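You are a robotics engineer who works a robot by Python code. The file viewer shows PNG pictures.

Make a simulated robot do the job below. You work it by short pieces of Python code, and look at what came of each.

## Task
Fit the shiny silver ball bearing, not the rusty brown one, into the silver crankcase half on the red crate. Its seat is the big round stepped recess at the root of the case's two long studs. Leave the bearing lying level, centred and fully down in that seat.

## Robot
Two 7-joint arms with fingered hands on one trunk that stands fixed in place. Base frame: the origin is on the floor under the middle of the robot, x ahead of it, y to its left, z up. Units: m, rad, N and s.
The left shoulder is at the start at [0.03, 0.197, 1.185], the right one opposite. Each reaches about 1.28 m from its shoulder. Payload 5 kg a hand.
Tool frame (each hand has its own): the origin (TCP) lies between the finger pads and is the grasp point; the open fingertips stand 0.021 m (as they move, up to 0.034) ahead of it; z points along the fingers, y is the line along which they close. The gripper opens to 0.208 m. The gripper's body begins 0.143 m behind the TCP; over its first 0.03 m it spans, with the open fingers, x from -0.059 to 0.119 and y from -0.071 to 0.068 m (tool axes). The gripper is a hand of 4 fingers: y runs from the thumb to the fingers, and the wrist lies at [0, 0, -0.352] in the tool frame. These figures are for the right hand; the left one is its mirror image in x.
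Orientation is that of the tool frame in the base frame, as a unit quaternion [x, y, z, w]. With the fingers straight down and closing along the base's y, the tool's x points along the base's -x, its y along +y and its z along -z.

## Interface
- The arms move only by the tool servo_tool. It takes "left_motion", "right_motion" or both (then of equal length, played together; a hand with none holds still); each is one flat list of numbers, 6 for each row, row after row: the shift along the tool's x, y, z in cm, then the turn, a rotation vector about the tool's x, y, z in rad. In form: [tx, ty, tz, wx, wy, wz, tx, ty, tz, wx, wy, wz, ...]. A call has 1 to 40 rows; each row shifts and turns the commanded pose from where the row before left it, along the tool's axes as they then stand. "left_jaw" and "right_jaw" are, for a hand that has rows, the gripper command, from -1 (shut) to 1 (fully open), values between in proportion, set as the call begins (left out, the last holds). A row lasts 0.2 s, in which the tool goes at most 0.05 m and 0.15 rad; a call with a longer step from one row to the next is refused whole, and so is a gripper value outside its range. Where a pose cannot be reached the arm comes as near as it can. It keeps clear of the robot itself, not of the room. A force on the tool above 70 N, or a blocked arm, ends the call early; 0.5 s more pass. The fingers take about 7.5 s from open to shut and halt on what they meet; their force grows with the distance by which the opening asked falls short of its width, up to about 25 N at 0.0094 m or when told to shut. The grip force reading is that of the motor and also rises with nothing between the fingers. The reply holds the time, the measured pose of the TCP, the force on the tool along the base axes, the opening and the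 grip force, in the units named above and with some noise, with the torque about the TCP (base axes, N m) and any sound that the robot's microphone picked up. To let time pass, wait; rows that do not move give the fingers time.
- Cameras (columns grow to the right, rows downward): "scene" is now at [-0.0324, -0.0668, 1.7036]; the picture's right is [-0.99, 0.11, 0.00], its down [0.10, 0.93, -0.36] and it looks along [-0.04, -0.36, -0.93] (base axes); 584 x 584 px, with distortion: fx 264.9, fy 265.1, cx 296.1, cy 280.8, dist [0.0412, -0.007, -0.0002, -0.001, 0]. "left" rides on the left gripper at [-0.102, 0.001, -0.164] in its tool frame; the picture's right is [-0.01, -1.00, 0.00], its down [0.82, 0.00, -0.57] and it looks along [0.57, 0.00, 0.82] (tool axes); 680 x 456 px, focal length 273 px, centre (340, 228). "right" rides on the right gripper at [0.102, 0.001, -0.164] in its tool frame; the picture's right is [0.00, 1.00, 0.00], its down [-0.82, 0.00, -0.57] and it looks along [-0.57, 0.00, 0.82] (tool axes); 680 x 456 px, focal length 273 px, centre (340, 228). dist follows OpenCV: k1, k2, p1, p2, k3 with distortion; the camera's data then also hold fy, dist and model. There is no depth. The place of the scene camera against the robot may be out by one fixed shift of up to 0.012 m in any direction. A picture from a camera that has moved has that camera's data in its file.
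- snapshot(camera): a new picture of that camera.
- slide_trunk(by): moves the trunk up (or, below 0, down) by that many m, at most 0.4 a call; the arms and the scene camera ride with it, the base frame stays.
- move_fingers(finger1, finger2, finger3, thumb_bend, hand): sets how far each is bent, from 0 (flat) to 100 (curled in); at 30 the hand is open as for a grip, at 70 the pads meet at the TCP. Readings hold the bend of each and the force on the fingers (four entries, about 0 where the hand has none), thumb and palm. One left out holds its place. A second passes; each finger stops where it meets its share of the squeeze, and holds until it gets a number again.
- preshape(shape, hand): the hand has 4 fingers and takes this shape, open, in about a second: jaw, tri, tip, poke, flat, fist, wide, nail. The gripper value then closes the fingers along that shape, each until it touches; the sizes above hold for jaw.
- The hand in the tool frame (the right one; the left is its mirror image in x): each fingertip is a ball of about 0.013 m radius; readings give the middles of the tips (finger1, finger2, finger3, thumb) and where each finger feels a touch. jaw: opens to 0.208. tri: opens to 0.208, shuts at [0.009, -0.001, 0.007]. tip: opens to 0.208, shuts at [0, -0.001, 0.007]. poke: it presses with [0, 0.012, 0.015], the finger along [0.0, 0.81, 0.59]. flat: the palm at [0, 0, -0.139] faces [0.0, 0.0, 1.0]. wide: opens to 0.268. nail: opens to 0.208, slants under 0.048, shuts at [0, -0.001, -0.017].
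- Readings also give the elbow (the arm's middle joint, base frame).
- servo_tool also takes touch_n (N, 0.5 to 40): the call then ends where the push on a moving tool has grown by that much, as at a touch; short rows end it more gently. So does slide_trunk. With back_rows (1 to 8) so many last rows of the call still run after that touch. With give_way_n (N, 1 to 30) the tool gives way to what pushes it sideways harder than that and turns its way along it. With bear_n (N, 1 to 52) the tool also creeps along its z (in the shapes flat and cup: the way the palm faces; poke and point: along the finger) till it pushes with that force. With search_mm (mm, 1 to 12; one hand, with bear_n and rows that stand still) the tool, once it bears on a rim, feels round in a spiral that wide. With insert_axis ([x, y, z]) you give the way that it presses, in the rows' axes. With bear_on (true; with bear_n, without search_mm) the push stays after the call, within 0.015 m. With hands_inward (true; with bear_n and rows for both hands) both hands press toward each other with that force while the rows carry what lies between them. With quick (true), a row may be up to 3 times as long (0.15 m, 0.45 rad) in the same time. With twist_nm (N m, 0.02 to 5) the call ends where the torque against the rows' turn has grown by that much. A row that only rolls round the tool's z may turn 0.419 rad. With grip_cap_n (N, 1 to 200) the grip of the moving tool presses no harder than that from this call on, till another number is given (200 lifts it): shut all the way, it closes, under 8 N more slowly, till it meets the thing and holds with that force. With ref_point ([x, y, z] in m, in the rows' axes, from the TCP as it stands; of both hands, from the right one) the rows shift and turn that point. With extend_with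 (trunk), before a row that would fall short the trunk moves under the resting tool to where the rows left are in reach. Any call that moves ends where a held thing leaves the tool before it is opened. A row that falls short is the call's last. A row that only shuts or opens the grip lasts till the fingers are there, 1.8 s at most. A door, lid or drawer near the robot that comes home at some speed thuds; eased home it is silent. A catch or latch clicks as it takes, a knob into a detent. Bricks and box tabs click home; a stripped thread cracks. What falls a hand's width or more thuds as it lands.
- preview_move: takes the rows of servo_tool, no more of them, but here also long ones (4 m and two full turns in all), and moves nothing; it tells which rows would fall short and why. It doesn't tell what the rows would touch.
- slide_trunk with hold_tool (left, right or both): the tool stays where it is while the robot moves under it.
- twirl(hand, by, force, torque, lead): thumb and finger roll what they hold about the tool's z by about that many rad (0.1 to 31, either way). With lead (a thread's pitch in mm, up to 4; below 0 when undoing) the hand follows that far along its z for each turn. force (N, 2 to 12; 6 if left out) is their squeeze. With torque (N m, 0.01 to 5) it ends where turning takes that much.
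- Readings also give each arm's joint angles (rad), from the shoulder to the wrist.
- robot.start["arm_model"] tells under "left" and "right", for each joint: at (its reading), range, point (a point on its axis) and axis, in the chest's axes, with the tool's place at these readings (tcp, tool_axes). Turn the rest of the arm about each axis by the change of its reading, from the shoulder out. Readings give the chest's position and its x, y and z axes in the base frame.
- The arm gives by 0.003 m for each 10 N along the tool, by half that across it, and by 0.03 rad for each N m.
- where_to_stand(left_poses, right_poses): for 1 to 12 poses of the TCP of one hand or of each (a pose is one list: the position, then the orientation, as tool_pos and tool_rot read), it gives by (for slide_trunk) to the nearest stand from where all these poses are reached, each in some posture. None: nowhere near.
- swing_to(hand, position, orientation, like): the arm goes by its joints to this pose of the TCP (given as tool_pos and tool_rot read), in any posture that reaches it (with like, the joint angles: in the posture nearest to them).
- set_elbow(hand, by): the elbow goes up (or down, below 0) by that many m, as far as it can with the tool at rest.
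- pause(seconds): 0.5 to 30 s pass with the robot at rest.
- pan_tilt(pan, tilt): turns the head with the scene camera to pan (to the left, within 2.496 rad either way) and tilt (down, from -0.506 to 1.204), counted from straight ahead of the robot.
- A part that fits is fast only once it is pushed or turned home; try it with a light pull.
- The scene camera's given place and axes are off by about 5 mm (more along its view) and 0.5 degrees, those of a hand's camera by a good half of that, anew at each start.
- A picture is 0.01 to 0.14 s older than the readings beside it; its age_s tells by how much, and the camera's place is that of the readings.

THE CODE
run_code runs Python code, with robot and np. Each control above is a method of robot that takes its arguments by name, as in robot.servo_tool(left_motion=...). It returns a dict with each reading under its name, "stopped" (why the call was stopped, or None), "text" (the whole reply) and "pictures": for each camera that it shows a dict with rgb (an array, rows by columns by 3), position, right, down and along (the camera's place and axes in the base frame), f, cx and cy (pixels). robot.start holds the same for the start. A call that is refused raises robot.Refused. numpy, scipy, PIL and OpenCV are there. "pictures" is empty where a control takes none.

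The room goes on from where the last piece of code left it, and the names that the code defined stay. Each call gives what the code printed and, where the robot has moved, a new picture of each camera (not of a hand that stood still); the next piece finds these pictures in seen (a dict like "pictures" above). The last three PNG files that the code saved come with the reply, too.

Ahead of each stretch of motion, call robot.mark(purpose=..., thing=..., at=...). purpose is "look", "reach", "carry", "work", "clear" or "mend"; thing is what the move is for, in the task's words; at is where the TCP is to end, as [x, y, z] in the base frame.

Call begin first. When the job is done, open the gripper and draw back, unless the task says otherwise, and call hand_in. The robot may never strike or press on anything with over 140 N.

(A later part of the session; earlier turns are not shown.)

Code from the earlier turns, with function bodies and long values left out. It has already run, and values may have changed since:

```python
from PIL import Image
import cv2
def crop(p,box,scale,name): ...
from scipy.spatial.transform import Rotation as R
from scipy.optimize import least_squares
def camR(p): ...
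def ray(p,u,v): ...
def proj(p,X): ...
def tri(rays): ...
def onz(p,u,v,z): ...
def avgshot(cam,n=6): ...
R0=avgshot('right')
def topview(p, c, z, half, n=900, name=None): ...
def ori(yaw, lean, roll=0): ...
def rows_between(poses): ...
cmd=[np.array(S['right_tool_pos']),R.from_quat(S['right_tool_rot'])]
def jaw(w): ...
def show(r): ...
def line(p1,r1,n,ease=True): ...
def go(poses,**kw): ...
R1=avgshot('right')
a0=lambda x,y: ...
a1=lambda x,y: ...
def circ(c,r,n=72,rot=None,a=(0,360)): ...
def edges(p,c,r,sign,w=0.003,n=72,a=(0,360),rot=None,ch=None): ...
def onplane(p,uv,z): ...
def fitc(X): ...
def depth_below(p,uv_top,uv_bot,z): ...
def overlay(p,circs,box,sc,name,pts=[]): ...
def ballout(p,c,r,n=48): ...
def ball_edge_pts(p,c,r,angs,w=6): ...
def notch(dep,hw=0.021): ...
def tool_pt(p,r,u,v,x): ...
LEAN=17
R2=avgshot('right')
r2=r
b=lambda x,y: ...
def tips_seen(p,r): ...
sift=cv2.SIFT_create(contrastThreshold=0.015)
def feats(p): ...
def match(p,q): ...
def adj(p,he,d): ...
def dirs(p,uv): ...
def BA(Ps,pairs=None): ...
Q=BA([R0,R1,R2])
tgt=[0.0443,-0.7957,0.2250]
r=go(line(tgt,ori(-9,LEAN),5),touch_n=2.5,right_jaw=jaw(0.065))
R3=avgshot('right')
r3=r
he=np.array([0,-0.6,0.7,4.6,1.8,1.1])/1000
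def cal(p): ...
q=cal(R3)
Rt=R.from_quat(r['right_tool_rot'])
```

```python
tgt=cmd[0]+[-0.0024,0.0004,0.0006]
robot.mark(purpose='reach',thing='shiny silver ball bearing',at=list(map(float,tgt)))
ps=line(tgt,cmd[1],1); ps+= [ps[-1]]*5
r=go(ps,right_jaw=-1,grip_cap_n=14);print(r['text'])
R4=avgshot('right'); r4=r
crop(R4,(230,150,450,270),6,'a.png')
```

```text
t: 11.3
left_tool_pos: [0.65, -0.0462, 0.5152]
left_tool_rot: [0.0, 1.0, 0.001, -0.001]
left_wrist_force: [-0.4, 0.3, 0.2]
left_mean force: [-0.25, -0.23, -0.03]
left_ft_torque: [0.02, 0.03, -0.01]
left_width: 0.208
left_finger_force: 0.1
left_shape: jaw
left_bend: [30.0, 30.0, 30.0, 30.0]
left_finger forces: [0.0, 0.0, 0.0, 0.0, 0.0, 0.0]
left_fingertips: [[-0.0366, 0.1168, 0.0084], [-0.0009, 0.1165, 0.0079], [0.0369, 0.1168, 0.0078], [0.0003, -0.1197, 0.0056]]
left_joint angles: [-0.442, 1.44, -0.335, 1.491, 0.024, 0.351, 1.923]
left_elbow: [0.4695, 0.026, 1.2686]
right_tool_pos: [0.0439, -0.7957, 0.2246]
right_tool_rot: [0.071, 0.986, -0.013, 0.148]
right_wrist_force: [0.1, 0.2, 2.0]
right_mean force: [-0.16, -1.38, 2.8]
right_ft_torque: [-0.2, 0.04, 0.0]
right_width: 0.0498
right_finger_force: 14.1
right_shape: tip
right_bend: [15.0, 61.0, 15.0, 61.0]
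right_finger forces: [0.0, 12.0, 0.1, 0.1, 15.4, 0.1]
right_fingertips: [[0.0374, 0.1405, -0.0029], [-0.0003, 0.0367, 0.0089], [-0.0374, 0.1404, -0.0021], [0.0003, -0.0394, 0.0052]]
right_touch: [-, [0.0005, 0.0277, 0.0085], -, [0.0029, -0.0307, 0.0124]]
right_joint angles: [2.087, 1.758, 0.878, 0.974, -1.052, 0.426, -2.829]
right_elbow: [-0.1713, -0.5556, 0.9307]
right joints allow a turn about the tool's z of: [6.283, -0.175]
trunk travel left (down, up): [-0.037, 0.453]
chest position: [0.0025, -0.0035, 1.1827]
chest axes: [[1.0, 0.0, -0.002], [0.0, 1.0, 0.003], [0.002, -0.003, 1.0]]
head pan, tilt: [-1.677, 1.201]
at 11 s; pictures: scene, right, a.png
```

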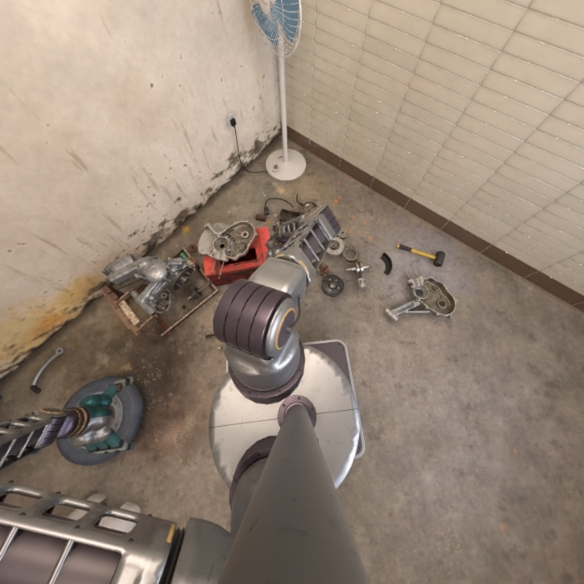

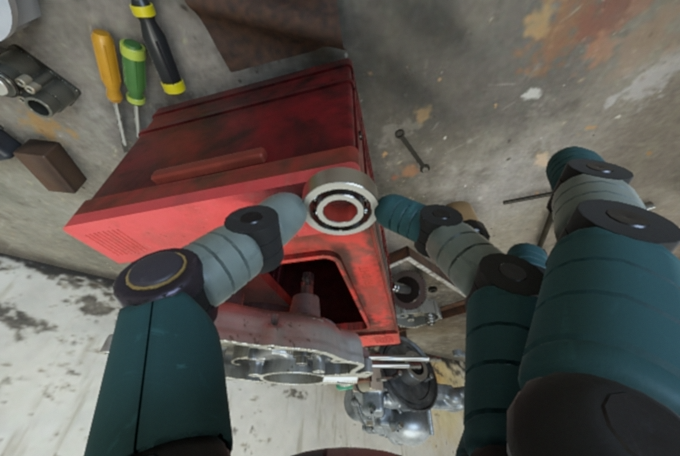

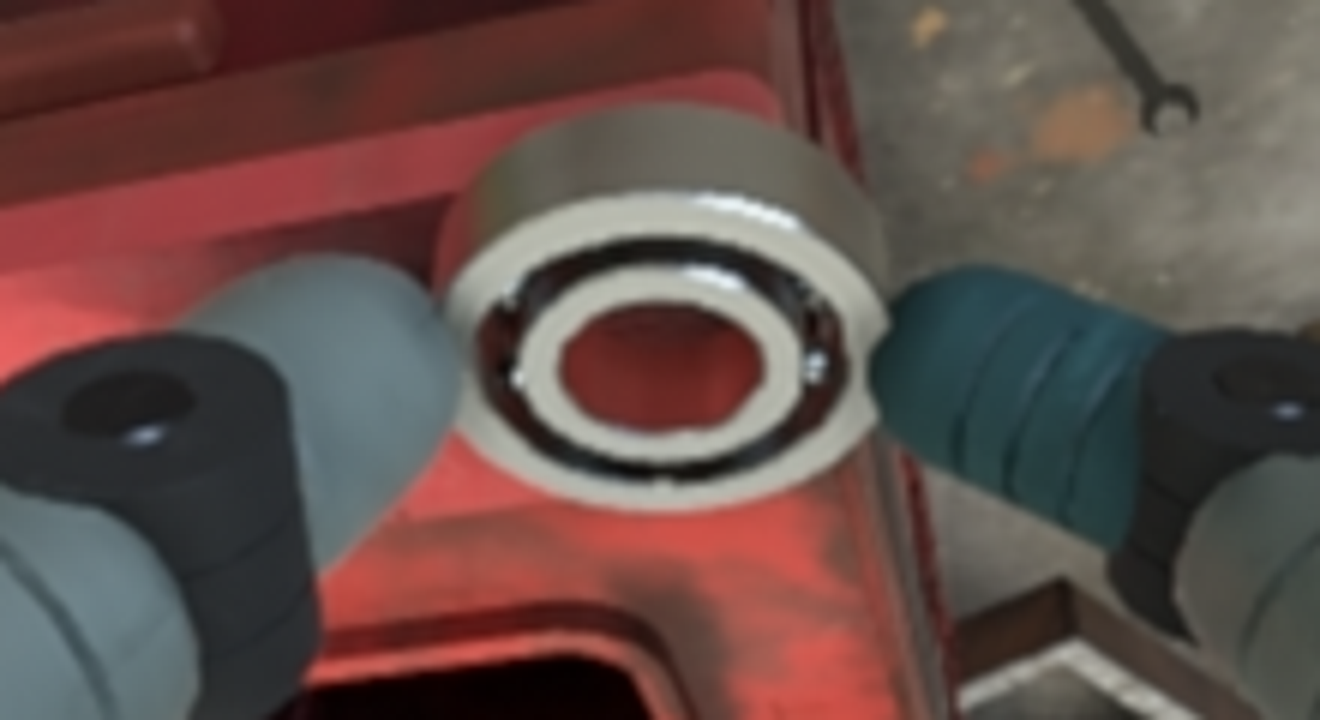

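```python
cmd[0],cmd[1]=np.array([0.0432,-0.7957,0.2248]),ori(-8.5,LEAN)
tgt=cmd[0]+[0.001,-0.002,0.016]
robot.mark(purpose='carry',thing='shiny silver ball bearing',at=list(map(float,tgt)))
r=go(line(tgt,cmd[1],5));show(r);print(r.get('right_touch'))
R5=avgshot('right'); r5=r
crop(R5,(230,150,450,270),6,'a.png')
```

```text
t 12.9
stopped None
right_tool_pos [0.0442, -0.7972, 0.2403]
right_tool_rot [0.071, 0.986, -0.011, 0.148]
right_wrist_force [-0.2, 0.8, 0.0]
right_ft_torque [-0.05, -0.18, 0.0]
right_width 0.0357
right_finger_force 8.3
right_bend [26.0, 65.0, 26.0, 63.0]
right_finger forces [0.1, 1.5, 0.1, 0.0, 3.2, 0.0]
right_fingertips [[0.0365, 0.1246, 0.0062], [0.0005, 0.0268, 0.0077], [-0.0376, 0.124, 0.0067], [-0.0001, -0.0315, 0.0047]]
right_joint angles [2.096, 1.719, 0.859, 1.025, -1.052, 0.422, -2.794]
trunk travel left (down, up) [-0.037, 0.453]
[None, [0.0016, 0.0163, 0.0101], None, [0.0088, -0.0347, 0.0237]]
at 13 s; pictures: scene, right, a.png
```

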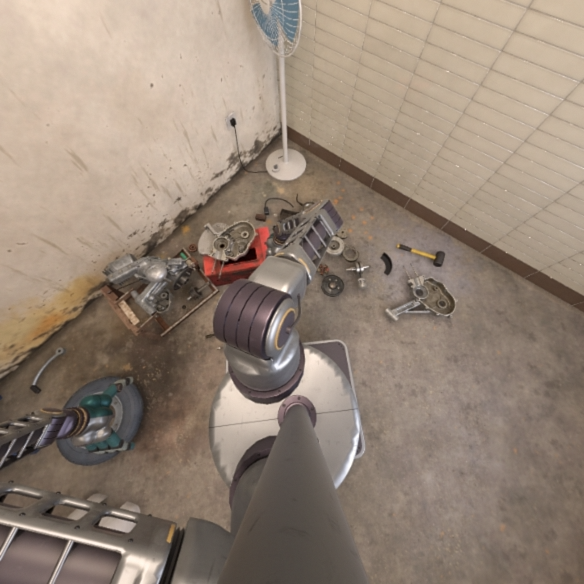

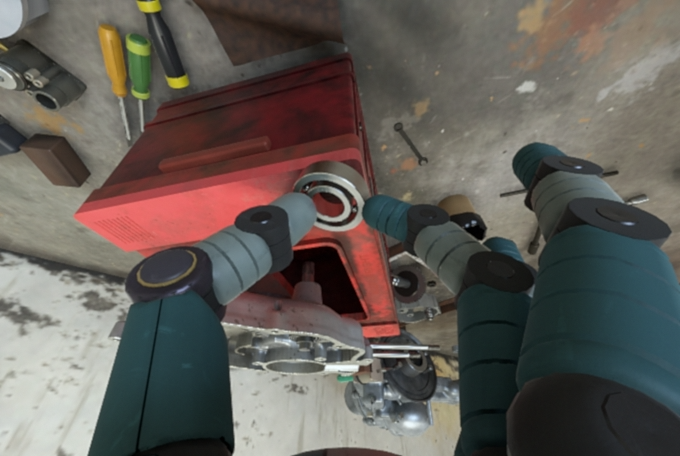

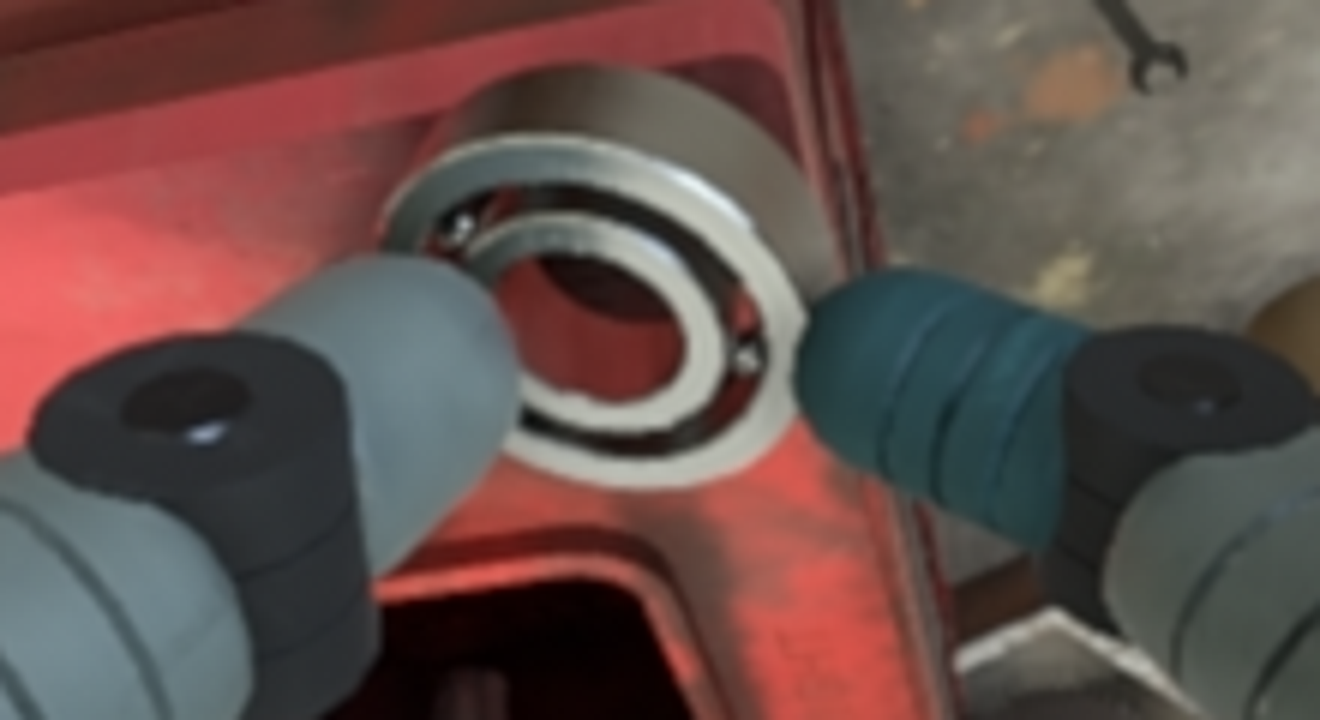

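```python
def fit_pose(p,c0,rv0,specs,it=3,w=0.002):
    c=np.array(c0,float);rv=np.array(rv0,float)
    for k in range(it):
        rot=R.from_rotvec([rv[0],rv[1],0])
        E=[(rr,dirs(p,edges(p,c,rr,sg,w=w,a=a,rot=rot))) for rr,sg,a in specs]
        def f(x):
            n=R.from_rotvec([x[3],x[4],0]).apply([0,0,1]);res=[]
            for rr,D in E:
                t=((x[:3]-p['position'])@n)/(D@n);res.append(np.linalg.norm(p['position']+D*t[:,None]-x[:3],axis=1)-rr)
            return np.concatenate(res)
        s=least_squares(f,[*c,*rv],loss='cauchy',f_scale=0.0003,x_scale=[.001]*3+[.03]*2);c,rv=s.x[:3],s.x[3:]
    return c,rv,np.median(abs(s.fun))
q=cal(R5)
c5,rv5,e=fit_pose(q,onz(q,230+598/6,150+332/6,0.228),[0.25,0],[(0.0281,-1,(-20,220)),(0.0121,1,(-20,220)),(0.0172,-1,(-20,220)),(0.0225,1,(-20,220))]);print(c5,np.degrees(rv5),e)
rot=R.from_rotvec([*rv5,0])
overlay(q,[(circ(c5,0.0281,rot=rot),(0,255,0)),(circ(c5-rot.apply([0,0,0.016]),0.0281,rot=rot),(0,255,255))],(230,150,450,270),6,'a.png')
print('low edge',c5+rot.apply([0,-0.028,-0.016]))
q=cal(R3)
im=topview(q,[0.0455,-0.797],0.205,0.075,n=900)
for k in range(0,900,60): cv2.line(im,(k+30,0),(k+30,899),(255,255,0),1);cv2.line(im,(0,k+30),(899,k+30),(255,255,0),1)
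cv2.circle(im,(450,450),168,(0,255,0),1);Image.fromarray(im).save('b.png')
L5=avgshot('left');crop(L5,(560,290,660,370),10,'c.png')
```

```text
[ 0.04260057 -0.80605674  0.23009764] [14.84019894 -6.90646843] 0.0002667381299458829
low edge [ 0.04493723 -0.82903588  0.2075921 ]
at 13 s; pictures: a.png, b.png, c.png
```

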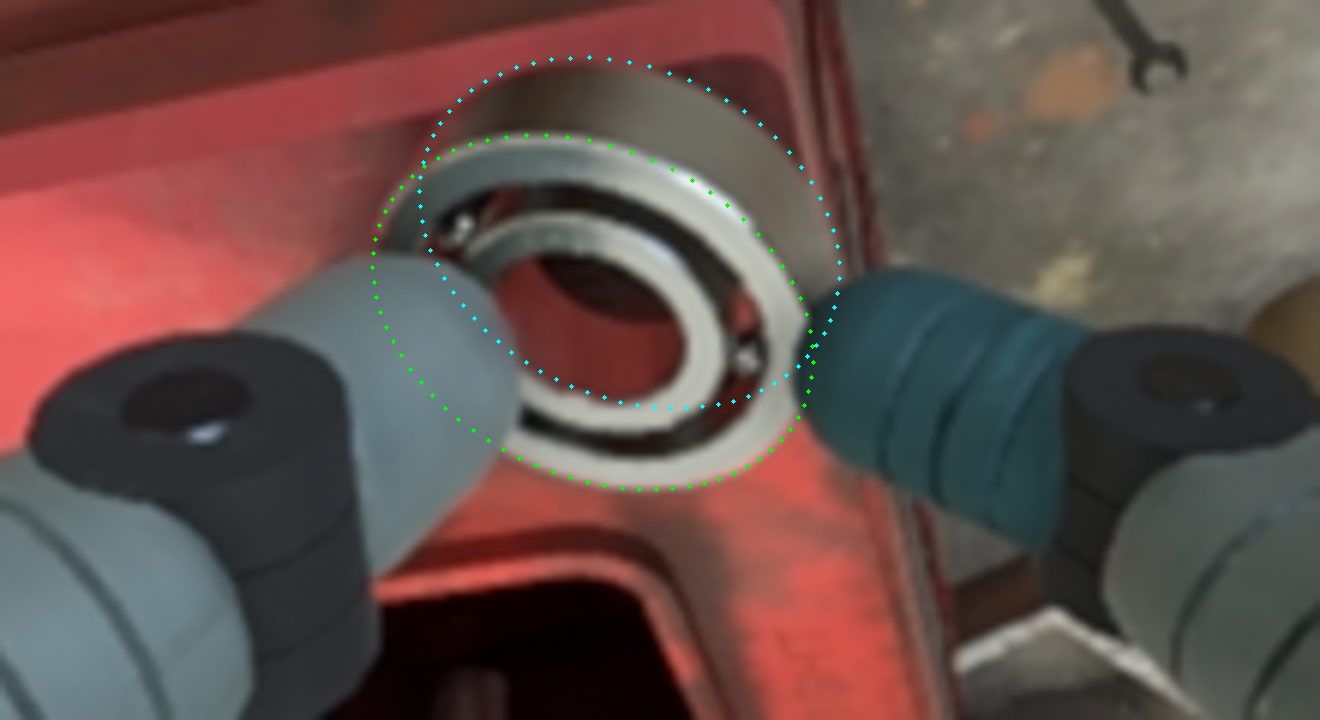

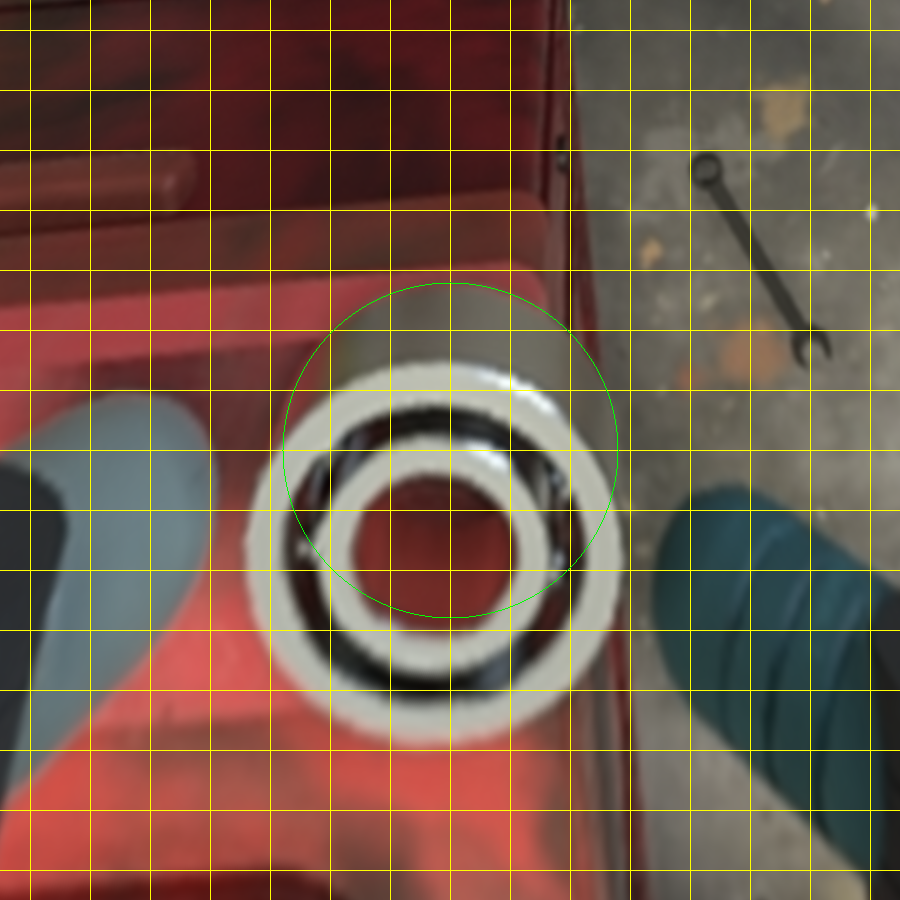

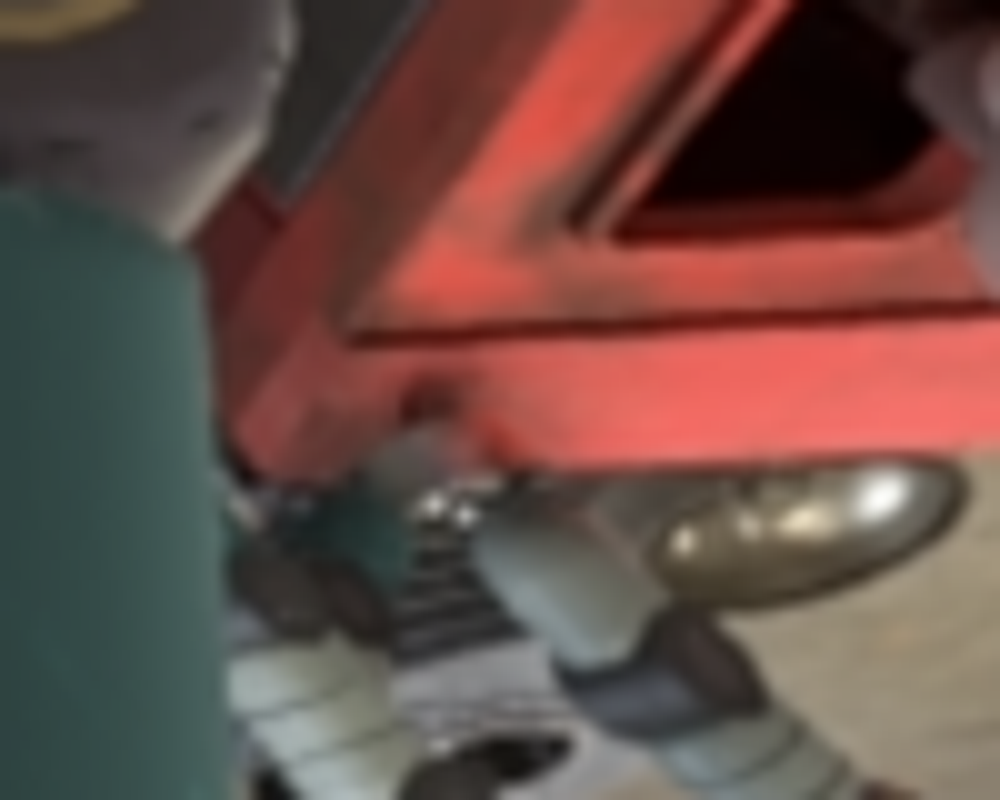

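```python
th=np.array([0,-0.0315,0.0047])
T0=cmd[0]+cmd[1].apply(th)
ps=[]
for t in 0.5-0.5*np.cos(np.pi*np.linspace(0,1,8)):
    rr=ori(-8.5-4*t,LEAN,11*t); ps.append((T0+t*np.array([-0.0005,0.008,-0.0016])-rr.apply(th),rr))
print([ (p+r_.apply([0,0.0268,0.0077])).round(4) for p,r_ in ps][::7])
robot.mark(purpose='mend',thing='shiny silver ball bearing',at=list(map(float,ps[-1][0])))
r=go(ps,right_jaw=jaw(0.035));show(r);print(r.get('right_touch'))
R6=avgshot('right'); r6=r
crop(R6,(230,150,450,270),6,'a.png')
```

```text
[array([ 0.0504, -0.7715,  0.2334]), array([ 0.0535, -0.7659,  0.2208])]
t 15.2
stopped None
right_tool_pos [0.0466, -0.7902, 0.2334]
right_tool_rot [0.091, 0.98, -0.111, 0.14]
right_wrist_force [-1.4, -0.5, 0.5]
right_ft_torque [0.06, -0.05, 0.06]
right_width 0.0349
right_finger_force 0.0
right_bend [0.0, 63.0, 0.0, 63.0]
right_finger forces [0.1, 0.1, 0.0, 0.0, 0.1, 0.0]
right_fingertips [[0.0368, 0.1643, -0.0202], [-0.0006, 0.0302, 0.0084], [-0.0374, 0.1638, -0.0198], [-0.0006, -0.0334, 0.0062]]
right_joint angles [1.855, 1.543, 0.278, 1.223, -0.986, -0.199, -2.332]
trunk travel left (down, up) [-0.037, 0.453]
None
at 15 s; pictures: scene, right, a.png
```

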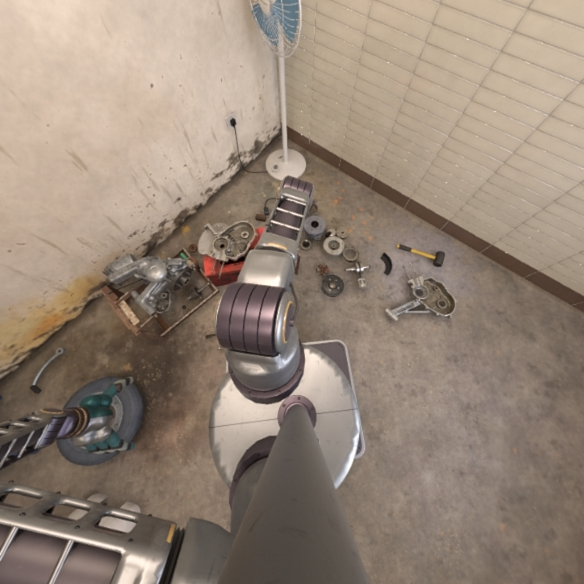

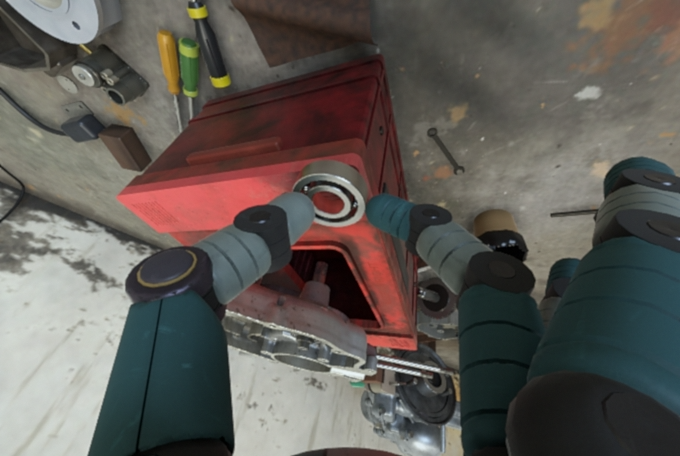

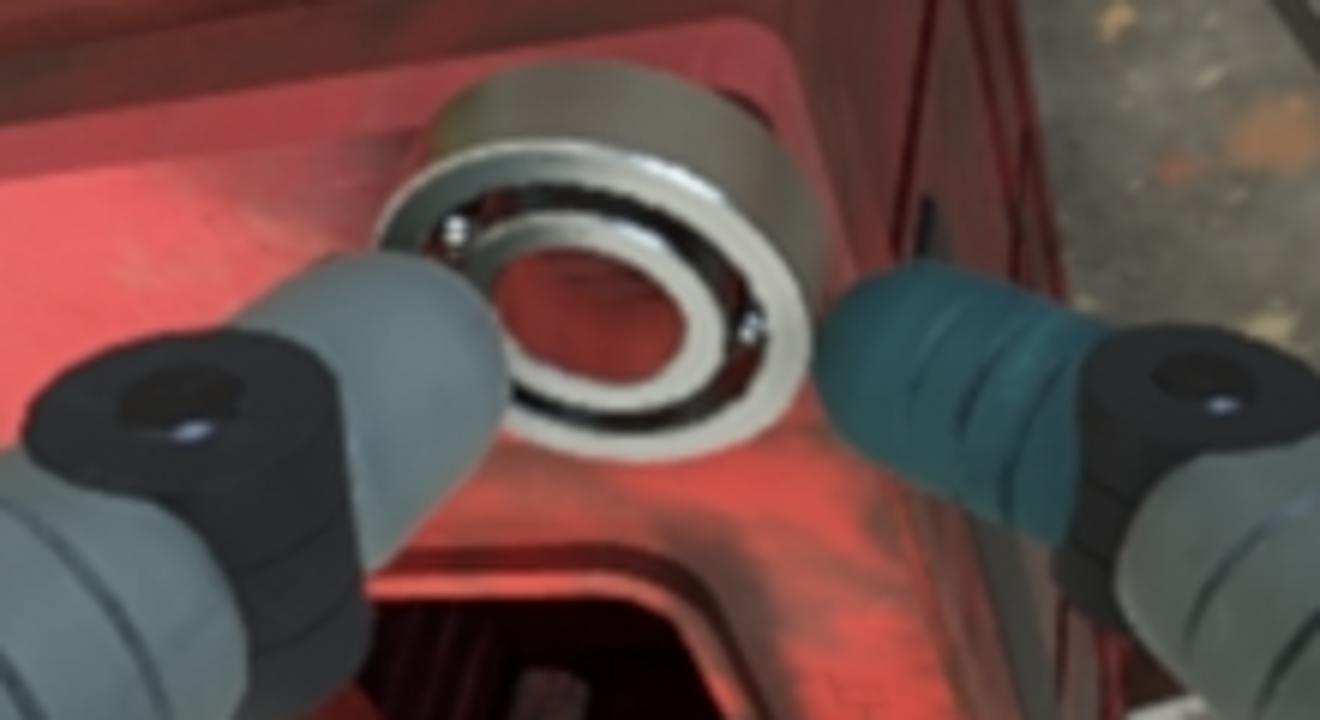

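```python
Q=BA([R0,R1,R2,R3,R4,R6])
SP=[(0.0281,-1,(-20,220)),(0.0121,1,(-20,220)),(0.0172,-1,(-20,220)),(0.0225,1,(-20,220))]
uvs=[(318.8,115.6),(295+499/11,100+546/11),(230+662/6,150+330/6),(230+663/6,150+362/6),(230+661/6,150+372/6),(230+590/6,150+322/6)]
for z in [0.217,0.221]:
    for p,uv in zip(Q,uvs):
        c=onz(p,*uv,z)
        print(z,fitc(onplane(p,edges(p,c,0.0283,-1,a=(-30,230)),z))[0].round(4),fitc(onplane(p,edges(p,c,0.0123,1,a=(-30,230)),z))[0].round(4))
Rt=R.from_quat(r6['right_tool_rot']);print(np.array(r6['right_tool_pos'])+Rt.apply(r6['right_fingertips']))
ims=[]
for q in [Q[0],Q[1],Q[3],Q[5]]:
    im=topview(q,[0.0555,-0.807],0.203,0.06,n=600)
    for k in range(0,600,50): cv2.line(im,(k,0),(k,599),(255,255,0),1);cv2.line(im,(0,k),(599,k),(255,255,0),1)
    ims.append(im)
Image.fromarray(np.vstack([np.hstack(ims[:2]),np.hstack(ims[2:])])).save('b.png')
```

```text
{(0, 1): 234, (0, 2): 87, (0, 3): 135, (0, 4): 133, (0, 5): 98, (1, 2): 413, (1, 3): 318, (1, 4): 284, (1, 5): 136, (2, 3): 528, (2, 4): 442, (2, 5): 204, (3, 4): 288, (3, 5): 391, (4, 5): 394}
[[ 1.1 -1.5  2.   4.9  2.1  0.8]
 [-0.7  0.   0.   1.2  1.5 -1.7]
 [ 1.  -0.4  0.6  1.7  1.1  0.8]
 [-0.2  0.7 -0.1 -0.9 -0.4  1. ]
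 [-0.5  1.5 -0.3 -0.6 -1.   1.2]
 [ 0.5 -0.8  0.4 -1.1  0.9 -0.8]
 [-0.1 -1.  -0.6 -0.3 -0.7 -0.7]] 0.29093988060228143
0.217 [ 0.0462 -0.7941  0.0286] [ 0.0463 -0.7939  0.0119]
0.217 [ 0.0474 -0.794   0.0287] [ 0.0473 -0.7933  0.0121]
0.217 [ 0.0483 -0.7939  0.0288] [ 0.0482 -0.7934  0.0123]
0.217 [ 0.0482 -0.795   0.0288] [ 0.0482 -0.7946  0.0124]
0.217 [ 0.048  -0.7952  0.0288] [ 0.048  -0.7948  0.0124]
0.217 [ 0.0494 -0.8036  0.0289] [ 0.0496 -0.8034  0.0126]
0.221 [ 0.0454 -0.7938  0.0284] [ 0.0454 -0.7937  0.0118]
0.221 [ 0.0451 -0.794   0.0282] [ 0.045  -0.7933  0.0119]
0.221 [ 0.0441 -0.7939  0.028 ] [ 0.044  -0.7934  0.0119]
0.221 [ 0.0438 -0.7944  0.0279] [ 0.0438 -0.794   0.012 ]
0.221 [ 0.0436 -0.7945  0.028 ] [ 0.0436 -0.7941  0.012 ]
0.221 [ 0.0453 -0.8016  0.0281] [ 0.0455 -0.8014  0.0123]
[[ 0.04110939 -0.62234265  0.20993658]
 [ 0.05562182 -0.76337223  0.21991528]
 [ 0.1111713  -0.63384082  0.2315044 ]
 [ 0.04175055 -0.82381887  0.23418385]]
at 15 s; pictures: b.png
```

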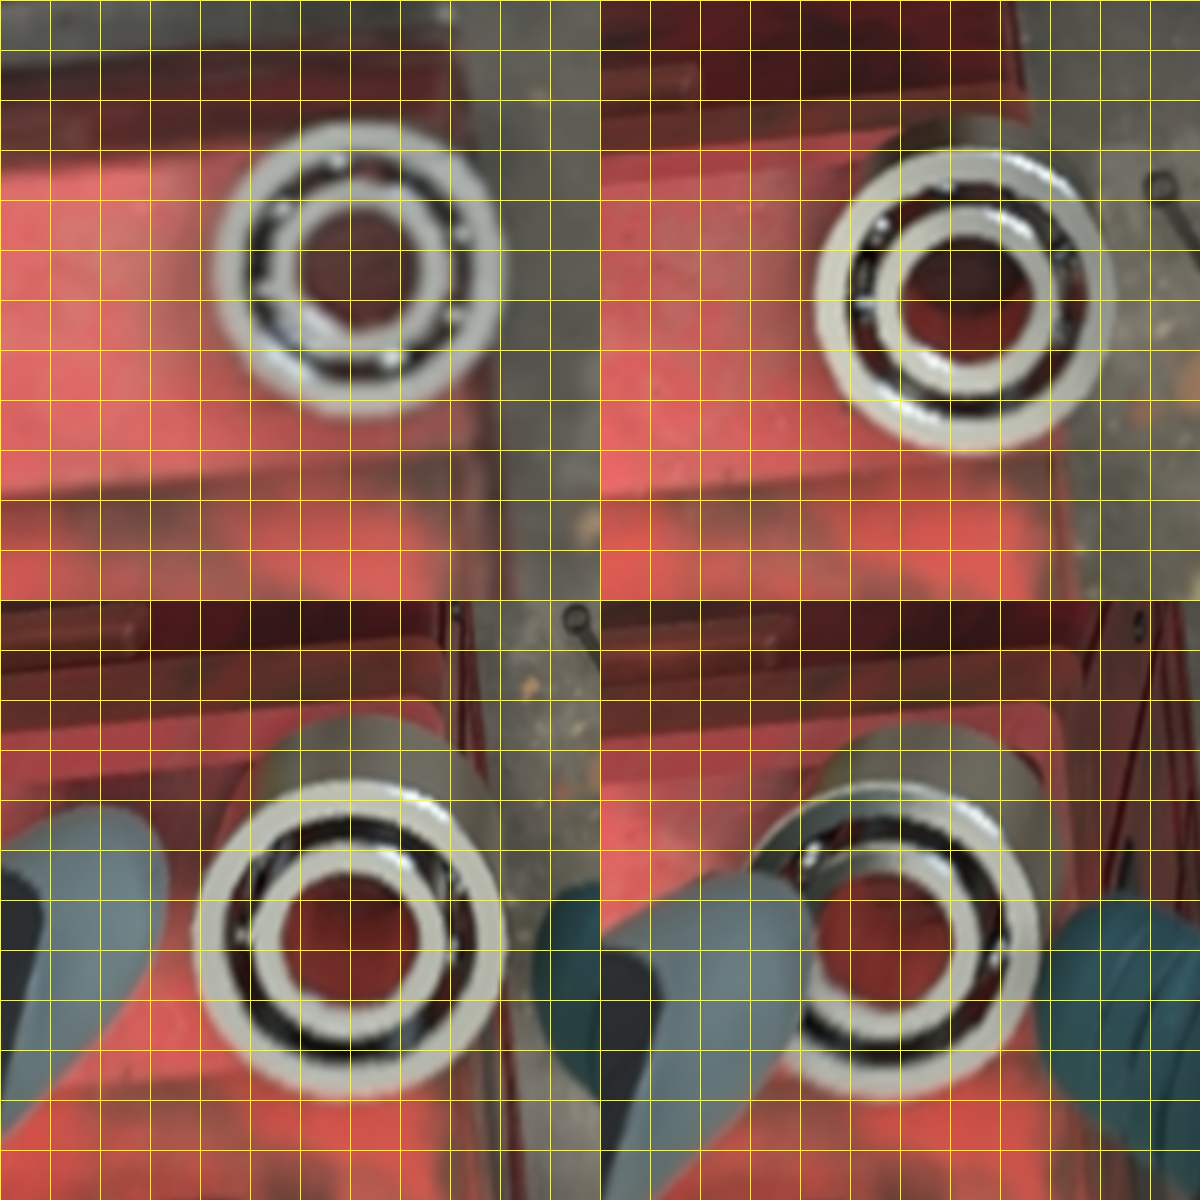

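```python
he=np.array([1.1,-1.5,2.0,4.9,2.1,0.8])/1000
from scipy.interpolate import PchipInterpolator
def spline(keys,n,ease=True):
    # keys: list of (t, x,y,z, yaw, lean, roll, refx,refy,refz)
    K=np.array(keys,float); f=PchipInterpolator(K[:,0],K[:,1:]); s=np.linspace(0,1,n+1)
    if ease: s=0.5*s+0.5*(0.5-0.5*np.cos(np.pi*s))
    out=[]
    for v in f(K[0,0]+s*(K[-1,0]-K[0,0])):
        rr=ori(*v[3:6]); out.append((v[:3]-rr.apply(v[6:9] if len(v)>6 else [0,0,0]),rr))
    out[0]=(cmd[0].copy(),cmd[1]); return out
th=np.array([0,-0.0330,0.0058])
T0=cmd[0]+cmd[1].apply(th);print(T0)
off=T0-np.array([0.0415,-0.8234,0.2343]);print(off)
bc=np.array([0.047,-0.8025,0.2193])+off*0.7
ps=spline([(0,*T0,-12.5,LEAN,11,*th),(0.6,bc[0]-0.001,bc[1]-0.003,bc[2]+0.016,-22,LEAN,6,*th),(1,bc[0],bc[1],bc[2]+0.008,-26,LEAN,4,*th)],7)
robot.mark(purpose='mend',thing='shiny silver ball bearing',at=list(map(float,ps[-1][0])))
r=go(ps,touch_n=3);show(r);print(r.get('right_touch'))
def tipsw(r): return np.array(r['right_tool_pos'])+R.from_quat(r['right_tool_rot']).apply(r['right_fingertips'])
print(tipsw(r))
R7=avgshot('right'); r7=r
crop(R7,(230,150,450,270),6,'a.png')
```

```text
[ 0.0403549  -0.82276022  0.23395897]
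[-0.0011451   0.00063978 -0.00034103]
t 16.5
stopped stopped in row 4 (right hand): the force on the tool changed by as much as was asked; the commanded pose now lies on the row's line, as far along as the tool got
right_tool_pos [0.0517, -0.7818, 0.2365]
right_tool_rot [0.138, 0.976, -0.097, 0.138]
right_wrist_force [-0.1, 0.4, 0.4]
right_ft_torque [0.0, -0.02, -0.02]
right_width 0.0357
right_finger_force 0.1
right_bend [0.0, 63.0, 0.0, 63.0]
right_finger forces [0.0, 0.1, 0.1, 0.0, 0.1, 0.1]
right_fingertips [[0.0368, 0.1643, -0.0202], [-0.0006, 0.0302, 0.0084], [-0.0374, 0.1638, -0.0198], [0.0002, -0.0319, 0.0048]]
right_joint angles [1.833, 1.524, 0.255, 1.255, -0.908, -0.195, -2.283]
trunk travel left (down, up) [-0.038, 0.452]
None
[[ 0.06145639 -0.61332801  0.21980359]
 [ 0.06323504 -0.75537428  0.22418805]
 [ 0.12995352 -0.63189042  0.24147455]
 [ 0.04323322 -0.81292791  0.23673862]]
at 17 s; pictures: scene, right, a.png
```

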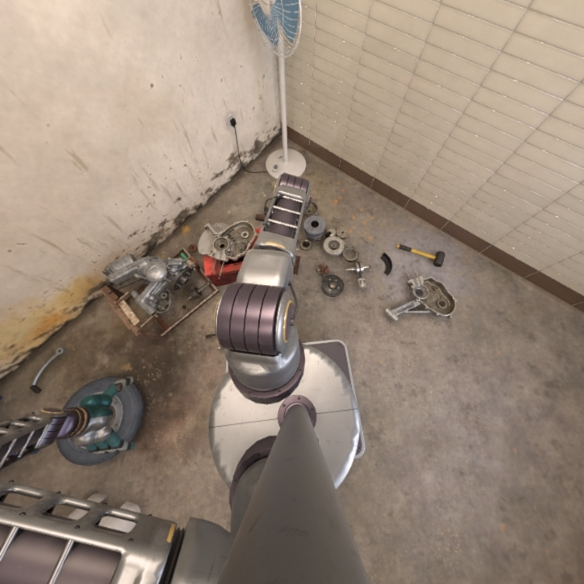

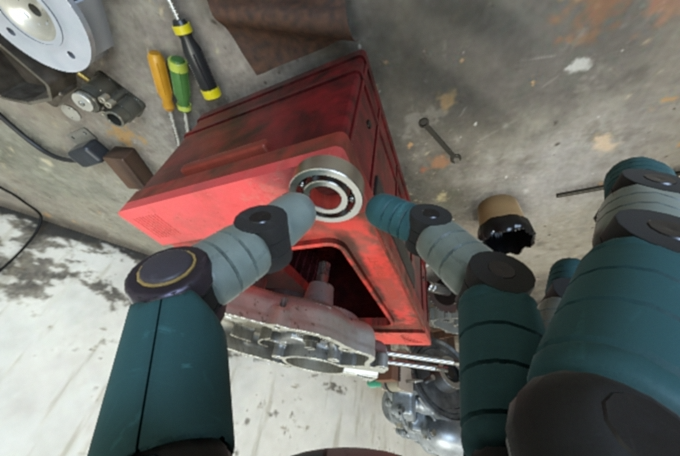

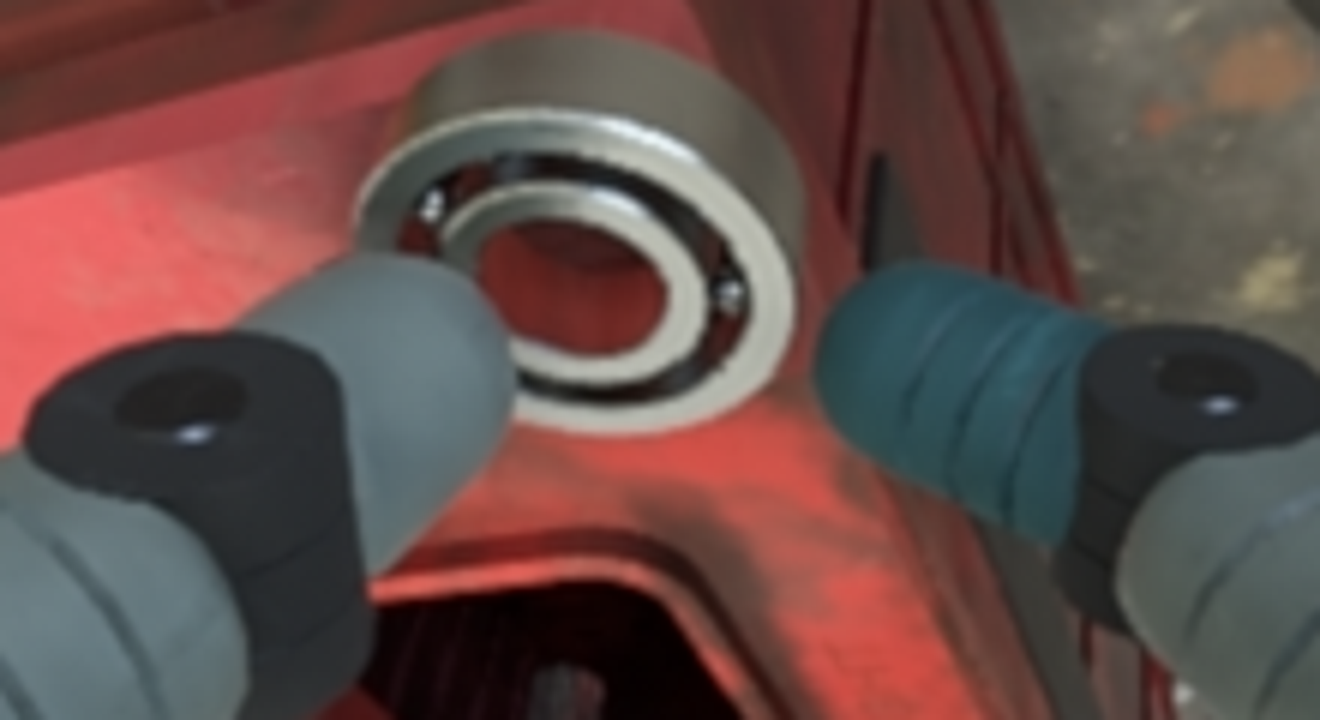

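```python
Q=BA([R0,R1,R2,R3,R6,R7])
uvs=[(318.8,115.6),(295+499/11,100+546/11),(230+662/6,150+330/6),(230+663/6,150+362/6),(230+590/6,150+322/6),(230+572/6,150+290/6)]
for z in [0.2195]:
    for p,uv in zip(Q,uvs):
        c=onz(p,*uv,z)
        print(z,fitc(onplane(p,edges(p,c,0.0283,-1,a=(-30,230)),z))[0].round(4),fitc(onplane(p,edges(p,c,0.0123,1,a=(-30,230)),z))[0].round(4))
ims=[]
for q in [Q[4],Q[5]]:
    im=topview(q,[0.0555,-0.807],0.203,0.06,n=600)
    for k in range(0,600,50): cv2.line(im,(k,0),(k,599),(255,255,0),1);cv2.line(im,(0,k),(599,k),(255,255,0),1)
    ims.append(im)
Image.fromarray(np.hstack(ims)).save('b.png')
def ylr(rot):
    s=least_squares(lambda v:(ori(*v).inv()*rot).as_rotvec(),[-20,17,0]);return s.x
print(ylr(cmd[1]))
```

```text
{(0, 1): 234, (0, 2): 87, (0, 3): 135, (0, 4): 98, (0, 5): 82, (1, 2): 413, (1, 3): 318, (1, 4): 136, (1, 5): 122, (2, 3): 528, (2, 4): 204, (2, 5): 178, (3, 4): 391, (3, 5): 306, (4, 5): 693}
[[ 0.8 -1.7  2.4  4.2  2.1  0.3]
 [-0.7  0.   0.1  1.1  1.6 -2. ]
 [ 1.  -0.5  0.5  1.5  0.9  0.7]
 [-0.   0.5 -0.  -0.9 -0.2  0.9]
 [-0.3  1.4 -0.2 -0.9 -0.8  0.9]
 [ 0.1 -1.  -0.8 -0.4 -1.  -1. ]
 [-0.1 -0.4  0.4 -0.7  0.8  0.3]] 0.2802187761733822
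0.2195 [ 0.046  -0.7944  0.0285] [ 0.046  -0.7943  0.0119]
0.2195 [ 0.046  -0.7945  0.0284] [ 0.0459 -0.7939  0.0119]
0.2195 [ 0.0457 -0.7945  0.0282] [ 0.0456 -0.794   0.012 ]
0.2195 [ 0.0455 -0.7951  0.0282] [ 0.0455 -0.7947  0.0121]
0.2195 [ 0.0468 -0.8028  0.0284] [ 0.047  -0.8026  0.0124]
0.2195 [ 0.0483 -0.7956  0.0283] [ 0.0486 -0.7956  0.0125]
[-17.4319326   17.4319326    8.69908065]
at 17 s; pictures: b.png
```

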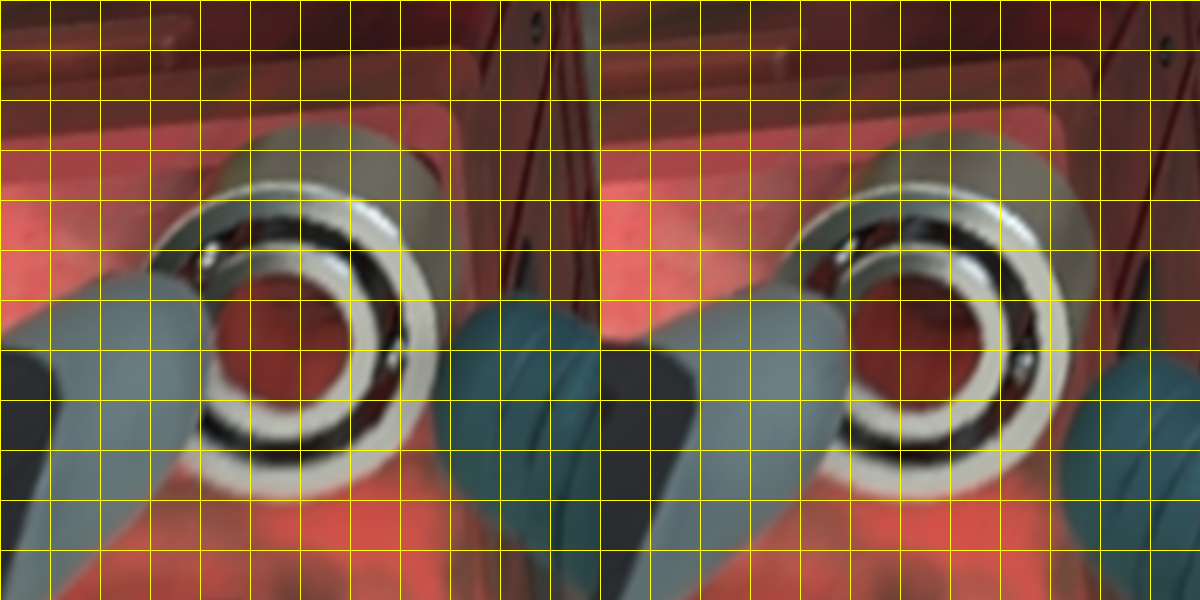

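```python
he=np.array([0.9,-1.6,2.3,4.4,2.1,0.5])/1000
mid=np.array([0,0,0.007])
M0=cmd[0]+cmd[1].apply(mid); y0=ylr(cmd[1])
bc=np.array([0.0478,-0.7958,0.2195])
ps=spline([(0,*M0,*y0,*mid),(0.35,0.050,-0.789,0.2375,-30,LEAN,4,*mid),(0.7,bc[0],bc[1],0.236,-42,LEAN,-1,*mid),(1,bc[0],bc[1],0.2175,-45,LEAN,-1.8,*mid)],12)
robot.mark(purpose='reach',thing='shiny silver ball bearing',at=list(map(float,ps[-1][0])))
r=go(ps,right_jaw=jaw(0.068));show(r);print(r.get('right_touch'));print(tipsw(r))
R8=avgshot('right'); r8=r
q=cal(R8)
def bearing_at(q,c,zs):
    for z in zs:
        c_=onz(q,*proj(q,c)[0],z)
        for k in range(3): c_[:2]=fitc(onplane(q,edges(q,c_,0.0283,-1,a=(-30,330)),z))[0][:2]
        print(z,fitc(onplane(q,edges(q,c_,0.0283,-1),z))[0].round(4),fitc(onplane(q,edges(q,c_,0.0122,1),z))[0].round(4))
bearing_at(q,bc,[0.2185,0.2195,0.2205])
crop(R8,(230,150,450,270),6,'a.png')
```

```text
t 19.4
stopped None
right_tool_pos [0.0455, -0.795, 0.2242]
right_tool_rot [0.38, 0.913, -0.042, 0.141]
right_wrist_force [-0.2, 0.5, 0.2]
right_ft_torque [0.0, 0.0, -0.01]
right_width 0.0683
right_finger_force 0.0
right_bend [0.0, 57.0, 0.0, 57.0]
right_finger forces [0.1, 0.1, 0.0, 0.1, 0.1, 0.1]
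right_fingertips [[0.0368, 0.1643, -0.0202], [0.0004, 0.0468, 0.0082], [-0.0374, 0.1638, -0.0198], [-0.0001, -0.049, 0.0056]]
right_joint angles [1.916, 1.588, 0.435, 1.148, -0.77, -0.003, -2.068]
trunk travel left (down, up) [-0.038, 0.452]
None
[[ 0.13223319 -0.64992418  0.23787951]
 [ 0.0801223  -0.76312148  0.21766577]
 [ 0.18178173 -0.70097814  0.25896233]
 [ 0.01223685 -0.8307686   0.21737796]]
0.2185 [ 0.0516 -0.7954  0.0284] [ 0.0515 -0.7954  0.0124]
0.2195 [ 0.0507 -0.7947  0.0282] [ 0.0507 -0.7946  0.0123]
0.2205 [ 0.0499 -0.7939  0.028 ] [ 0.0499 -0.7938  0.0122]
at 19 s; pictures: scene, right, a.png
```

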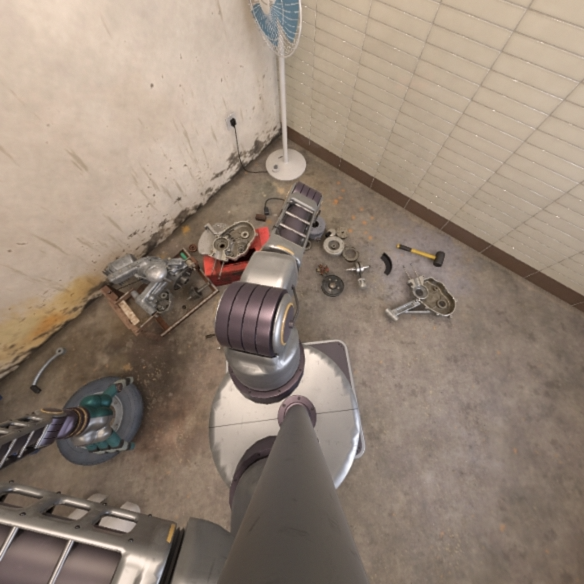

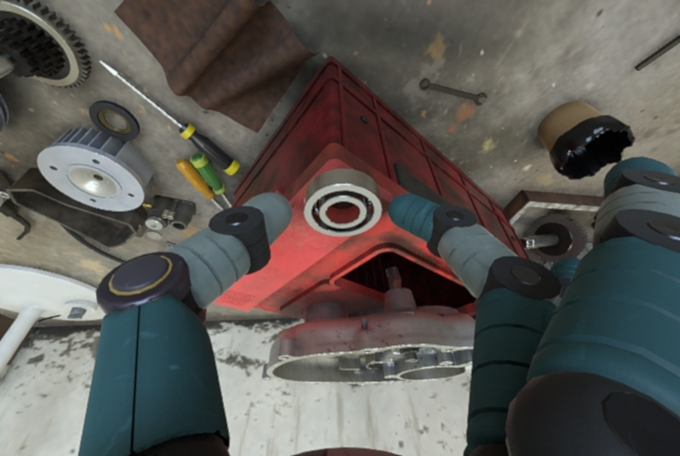

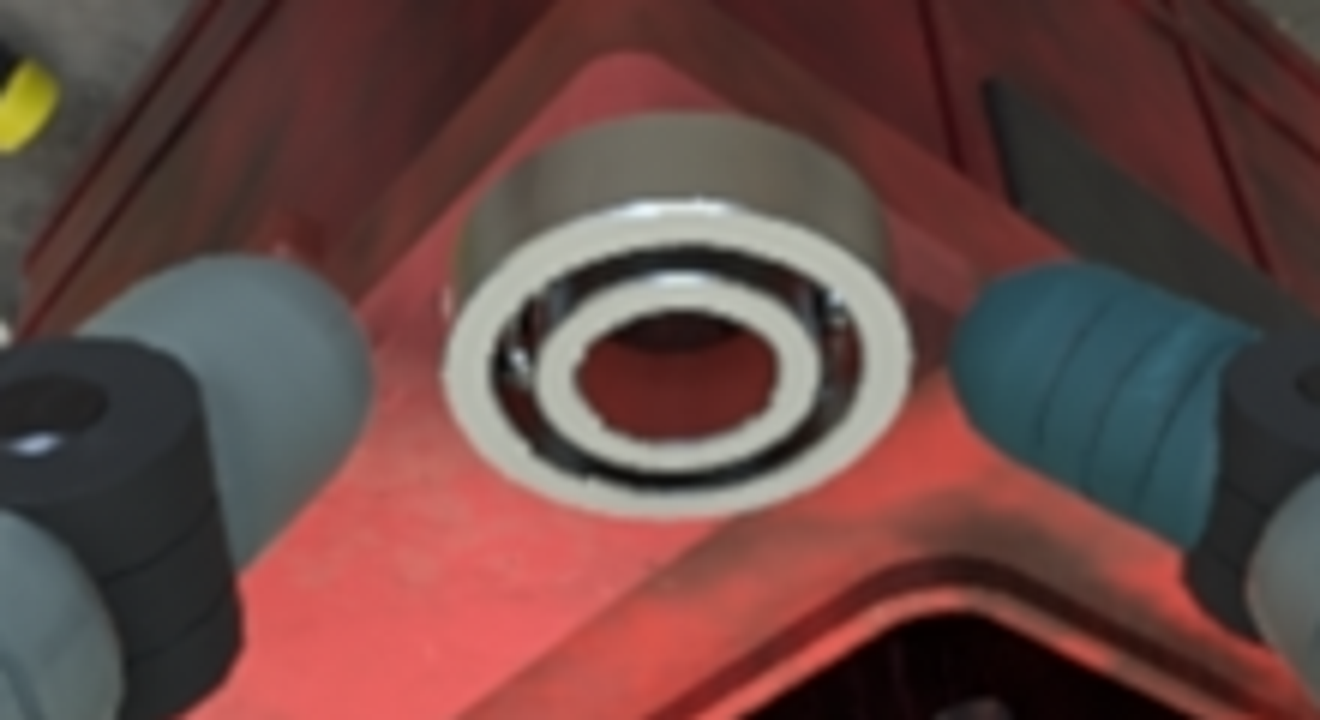

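```python
tgt=cmd[0]+[0.0012,0.0014,-0.0042]
robot.mark(purpose='reach',thing='shiny silver ball bearing',at=list(map(float,tgt)))
r=go(line(tgt,cmd[1],4),right_jaw=jaw(0.057),touch_n=3);show(r);print(r.get('right_touch'));print(tipsw(r))
R9=avgshot('right'); r9=r
bearing_at(cal(R9),[0.0505,-0.7945,0.2198],[0.2185,0.2195,0.2205])
crop(R9,(230,150,450,270),6,'a.png')
```

```text
t 20.9
stopped None
right_tool_pos [0.0469, -0.7934, 0.2192]
right_tool_rot [0.38, 0.913, -0.041, 0.14]
right_wrist_force [0.3, -0.7, -0.2]
right_ft_torque [0.03, 0.0, -0.03]
right_width 0.0573
right_finger_force 0.0
right_bend [0.0, 59.0, 0.0, 59.0]
right_finger forces [0.1, 0.1, 0.1, 0.0, 0.0, 0.0]
right_fingertips [[0.0377, 0.1638, -0.019], [0.0003, 0.0423, 0.0091], [-0.0373, 0.1636, -0.0186], [0.0, -0.0438, 0.0059]]
right_joint angles [1.915, 1.599, 0.436, 1.136, -0.771, -0.002, -2.07]
trunk travel left (down, up) [-0.038, 0.452]
None
[[ 0.13293125 -0.64829963  0.23173939]
 [ 0.0786019  -0.76491361  0.21173639]
 [ 0.18326146 -0.69973212  0.25287626]
 [ 0.01730747 -0.82546397  0.21216908]]
0.2185 [ 0.0498 -0.7953  0.0283] [ 0.0498 -0.7953  0.0123]
0.2195 [ 0.0489 -0.7945  0.0281] [ 0.0489 -0.7945  0.0122]
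0.2205 [ 0.0481 -0.7937  0.0278] [ 0.048  -0.7937  0.0121]
at 21 s; pictures: scene, right, a.png
```

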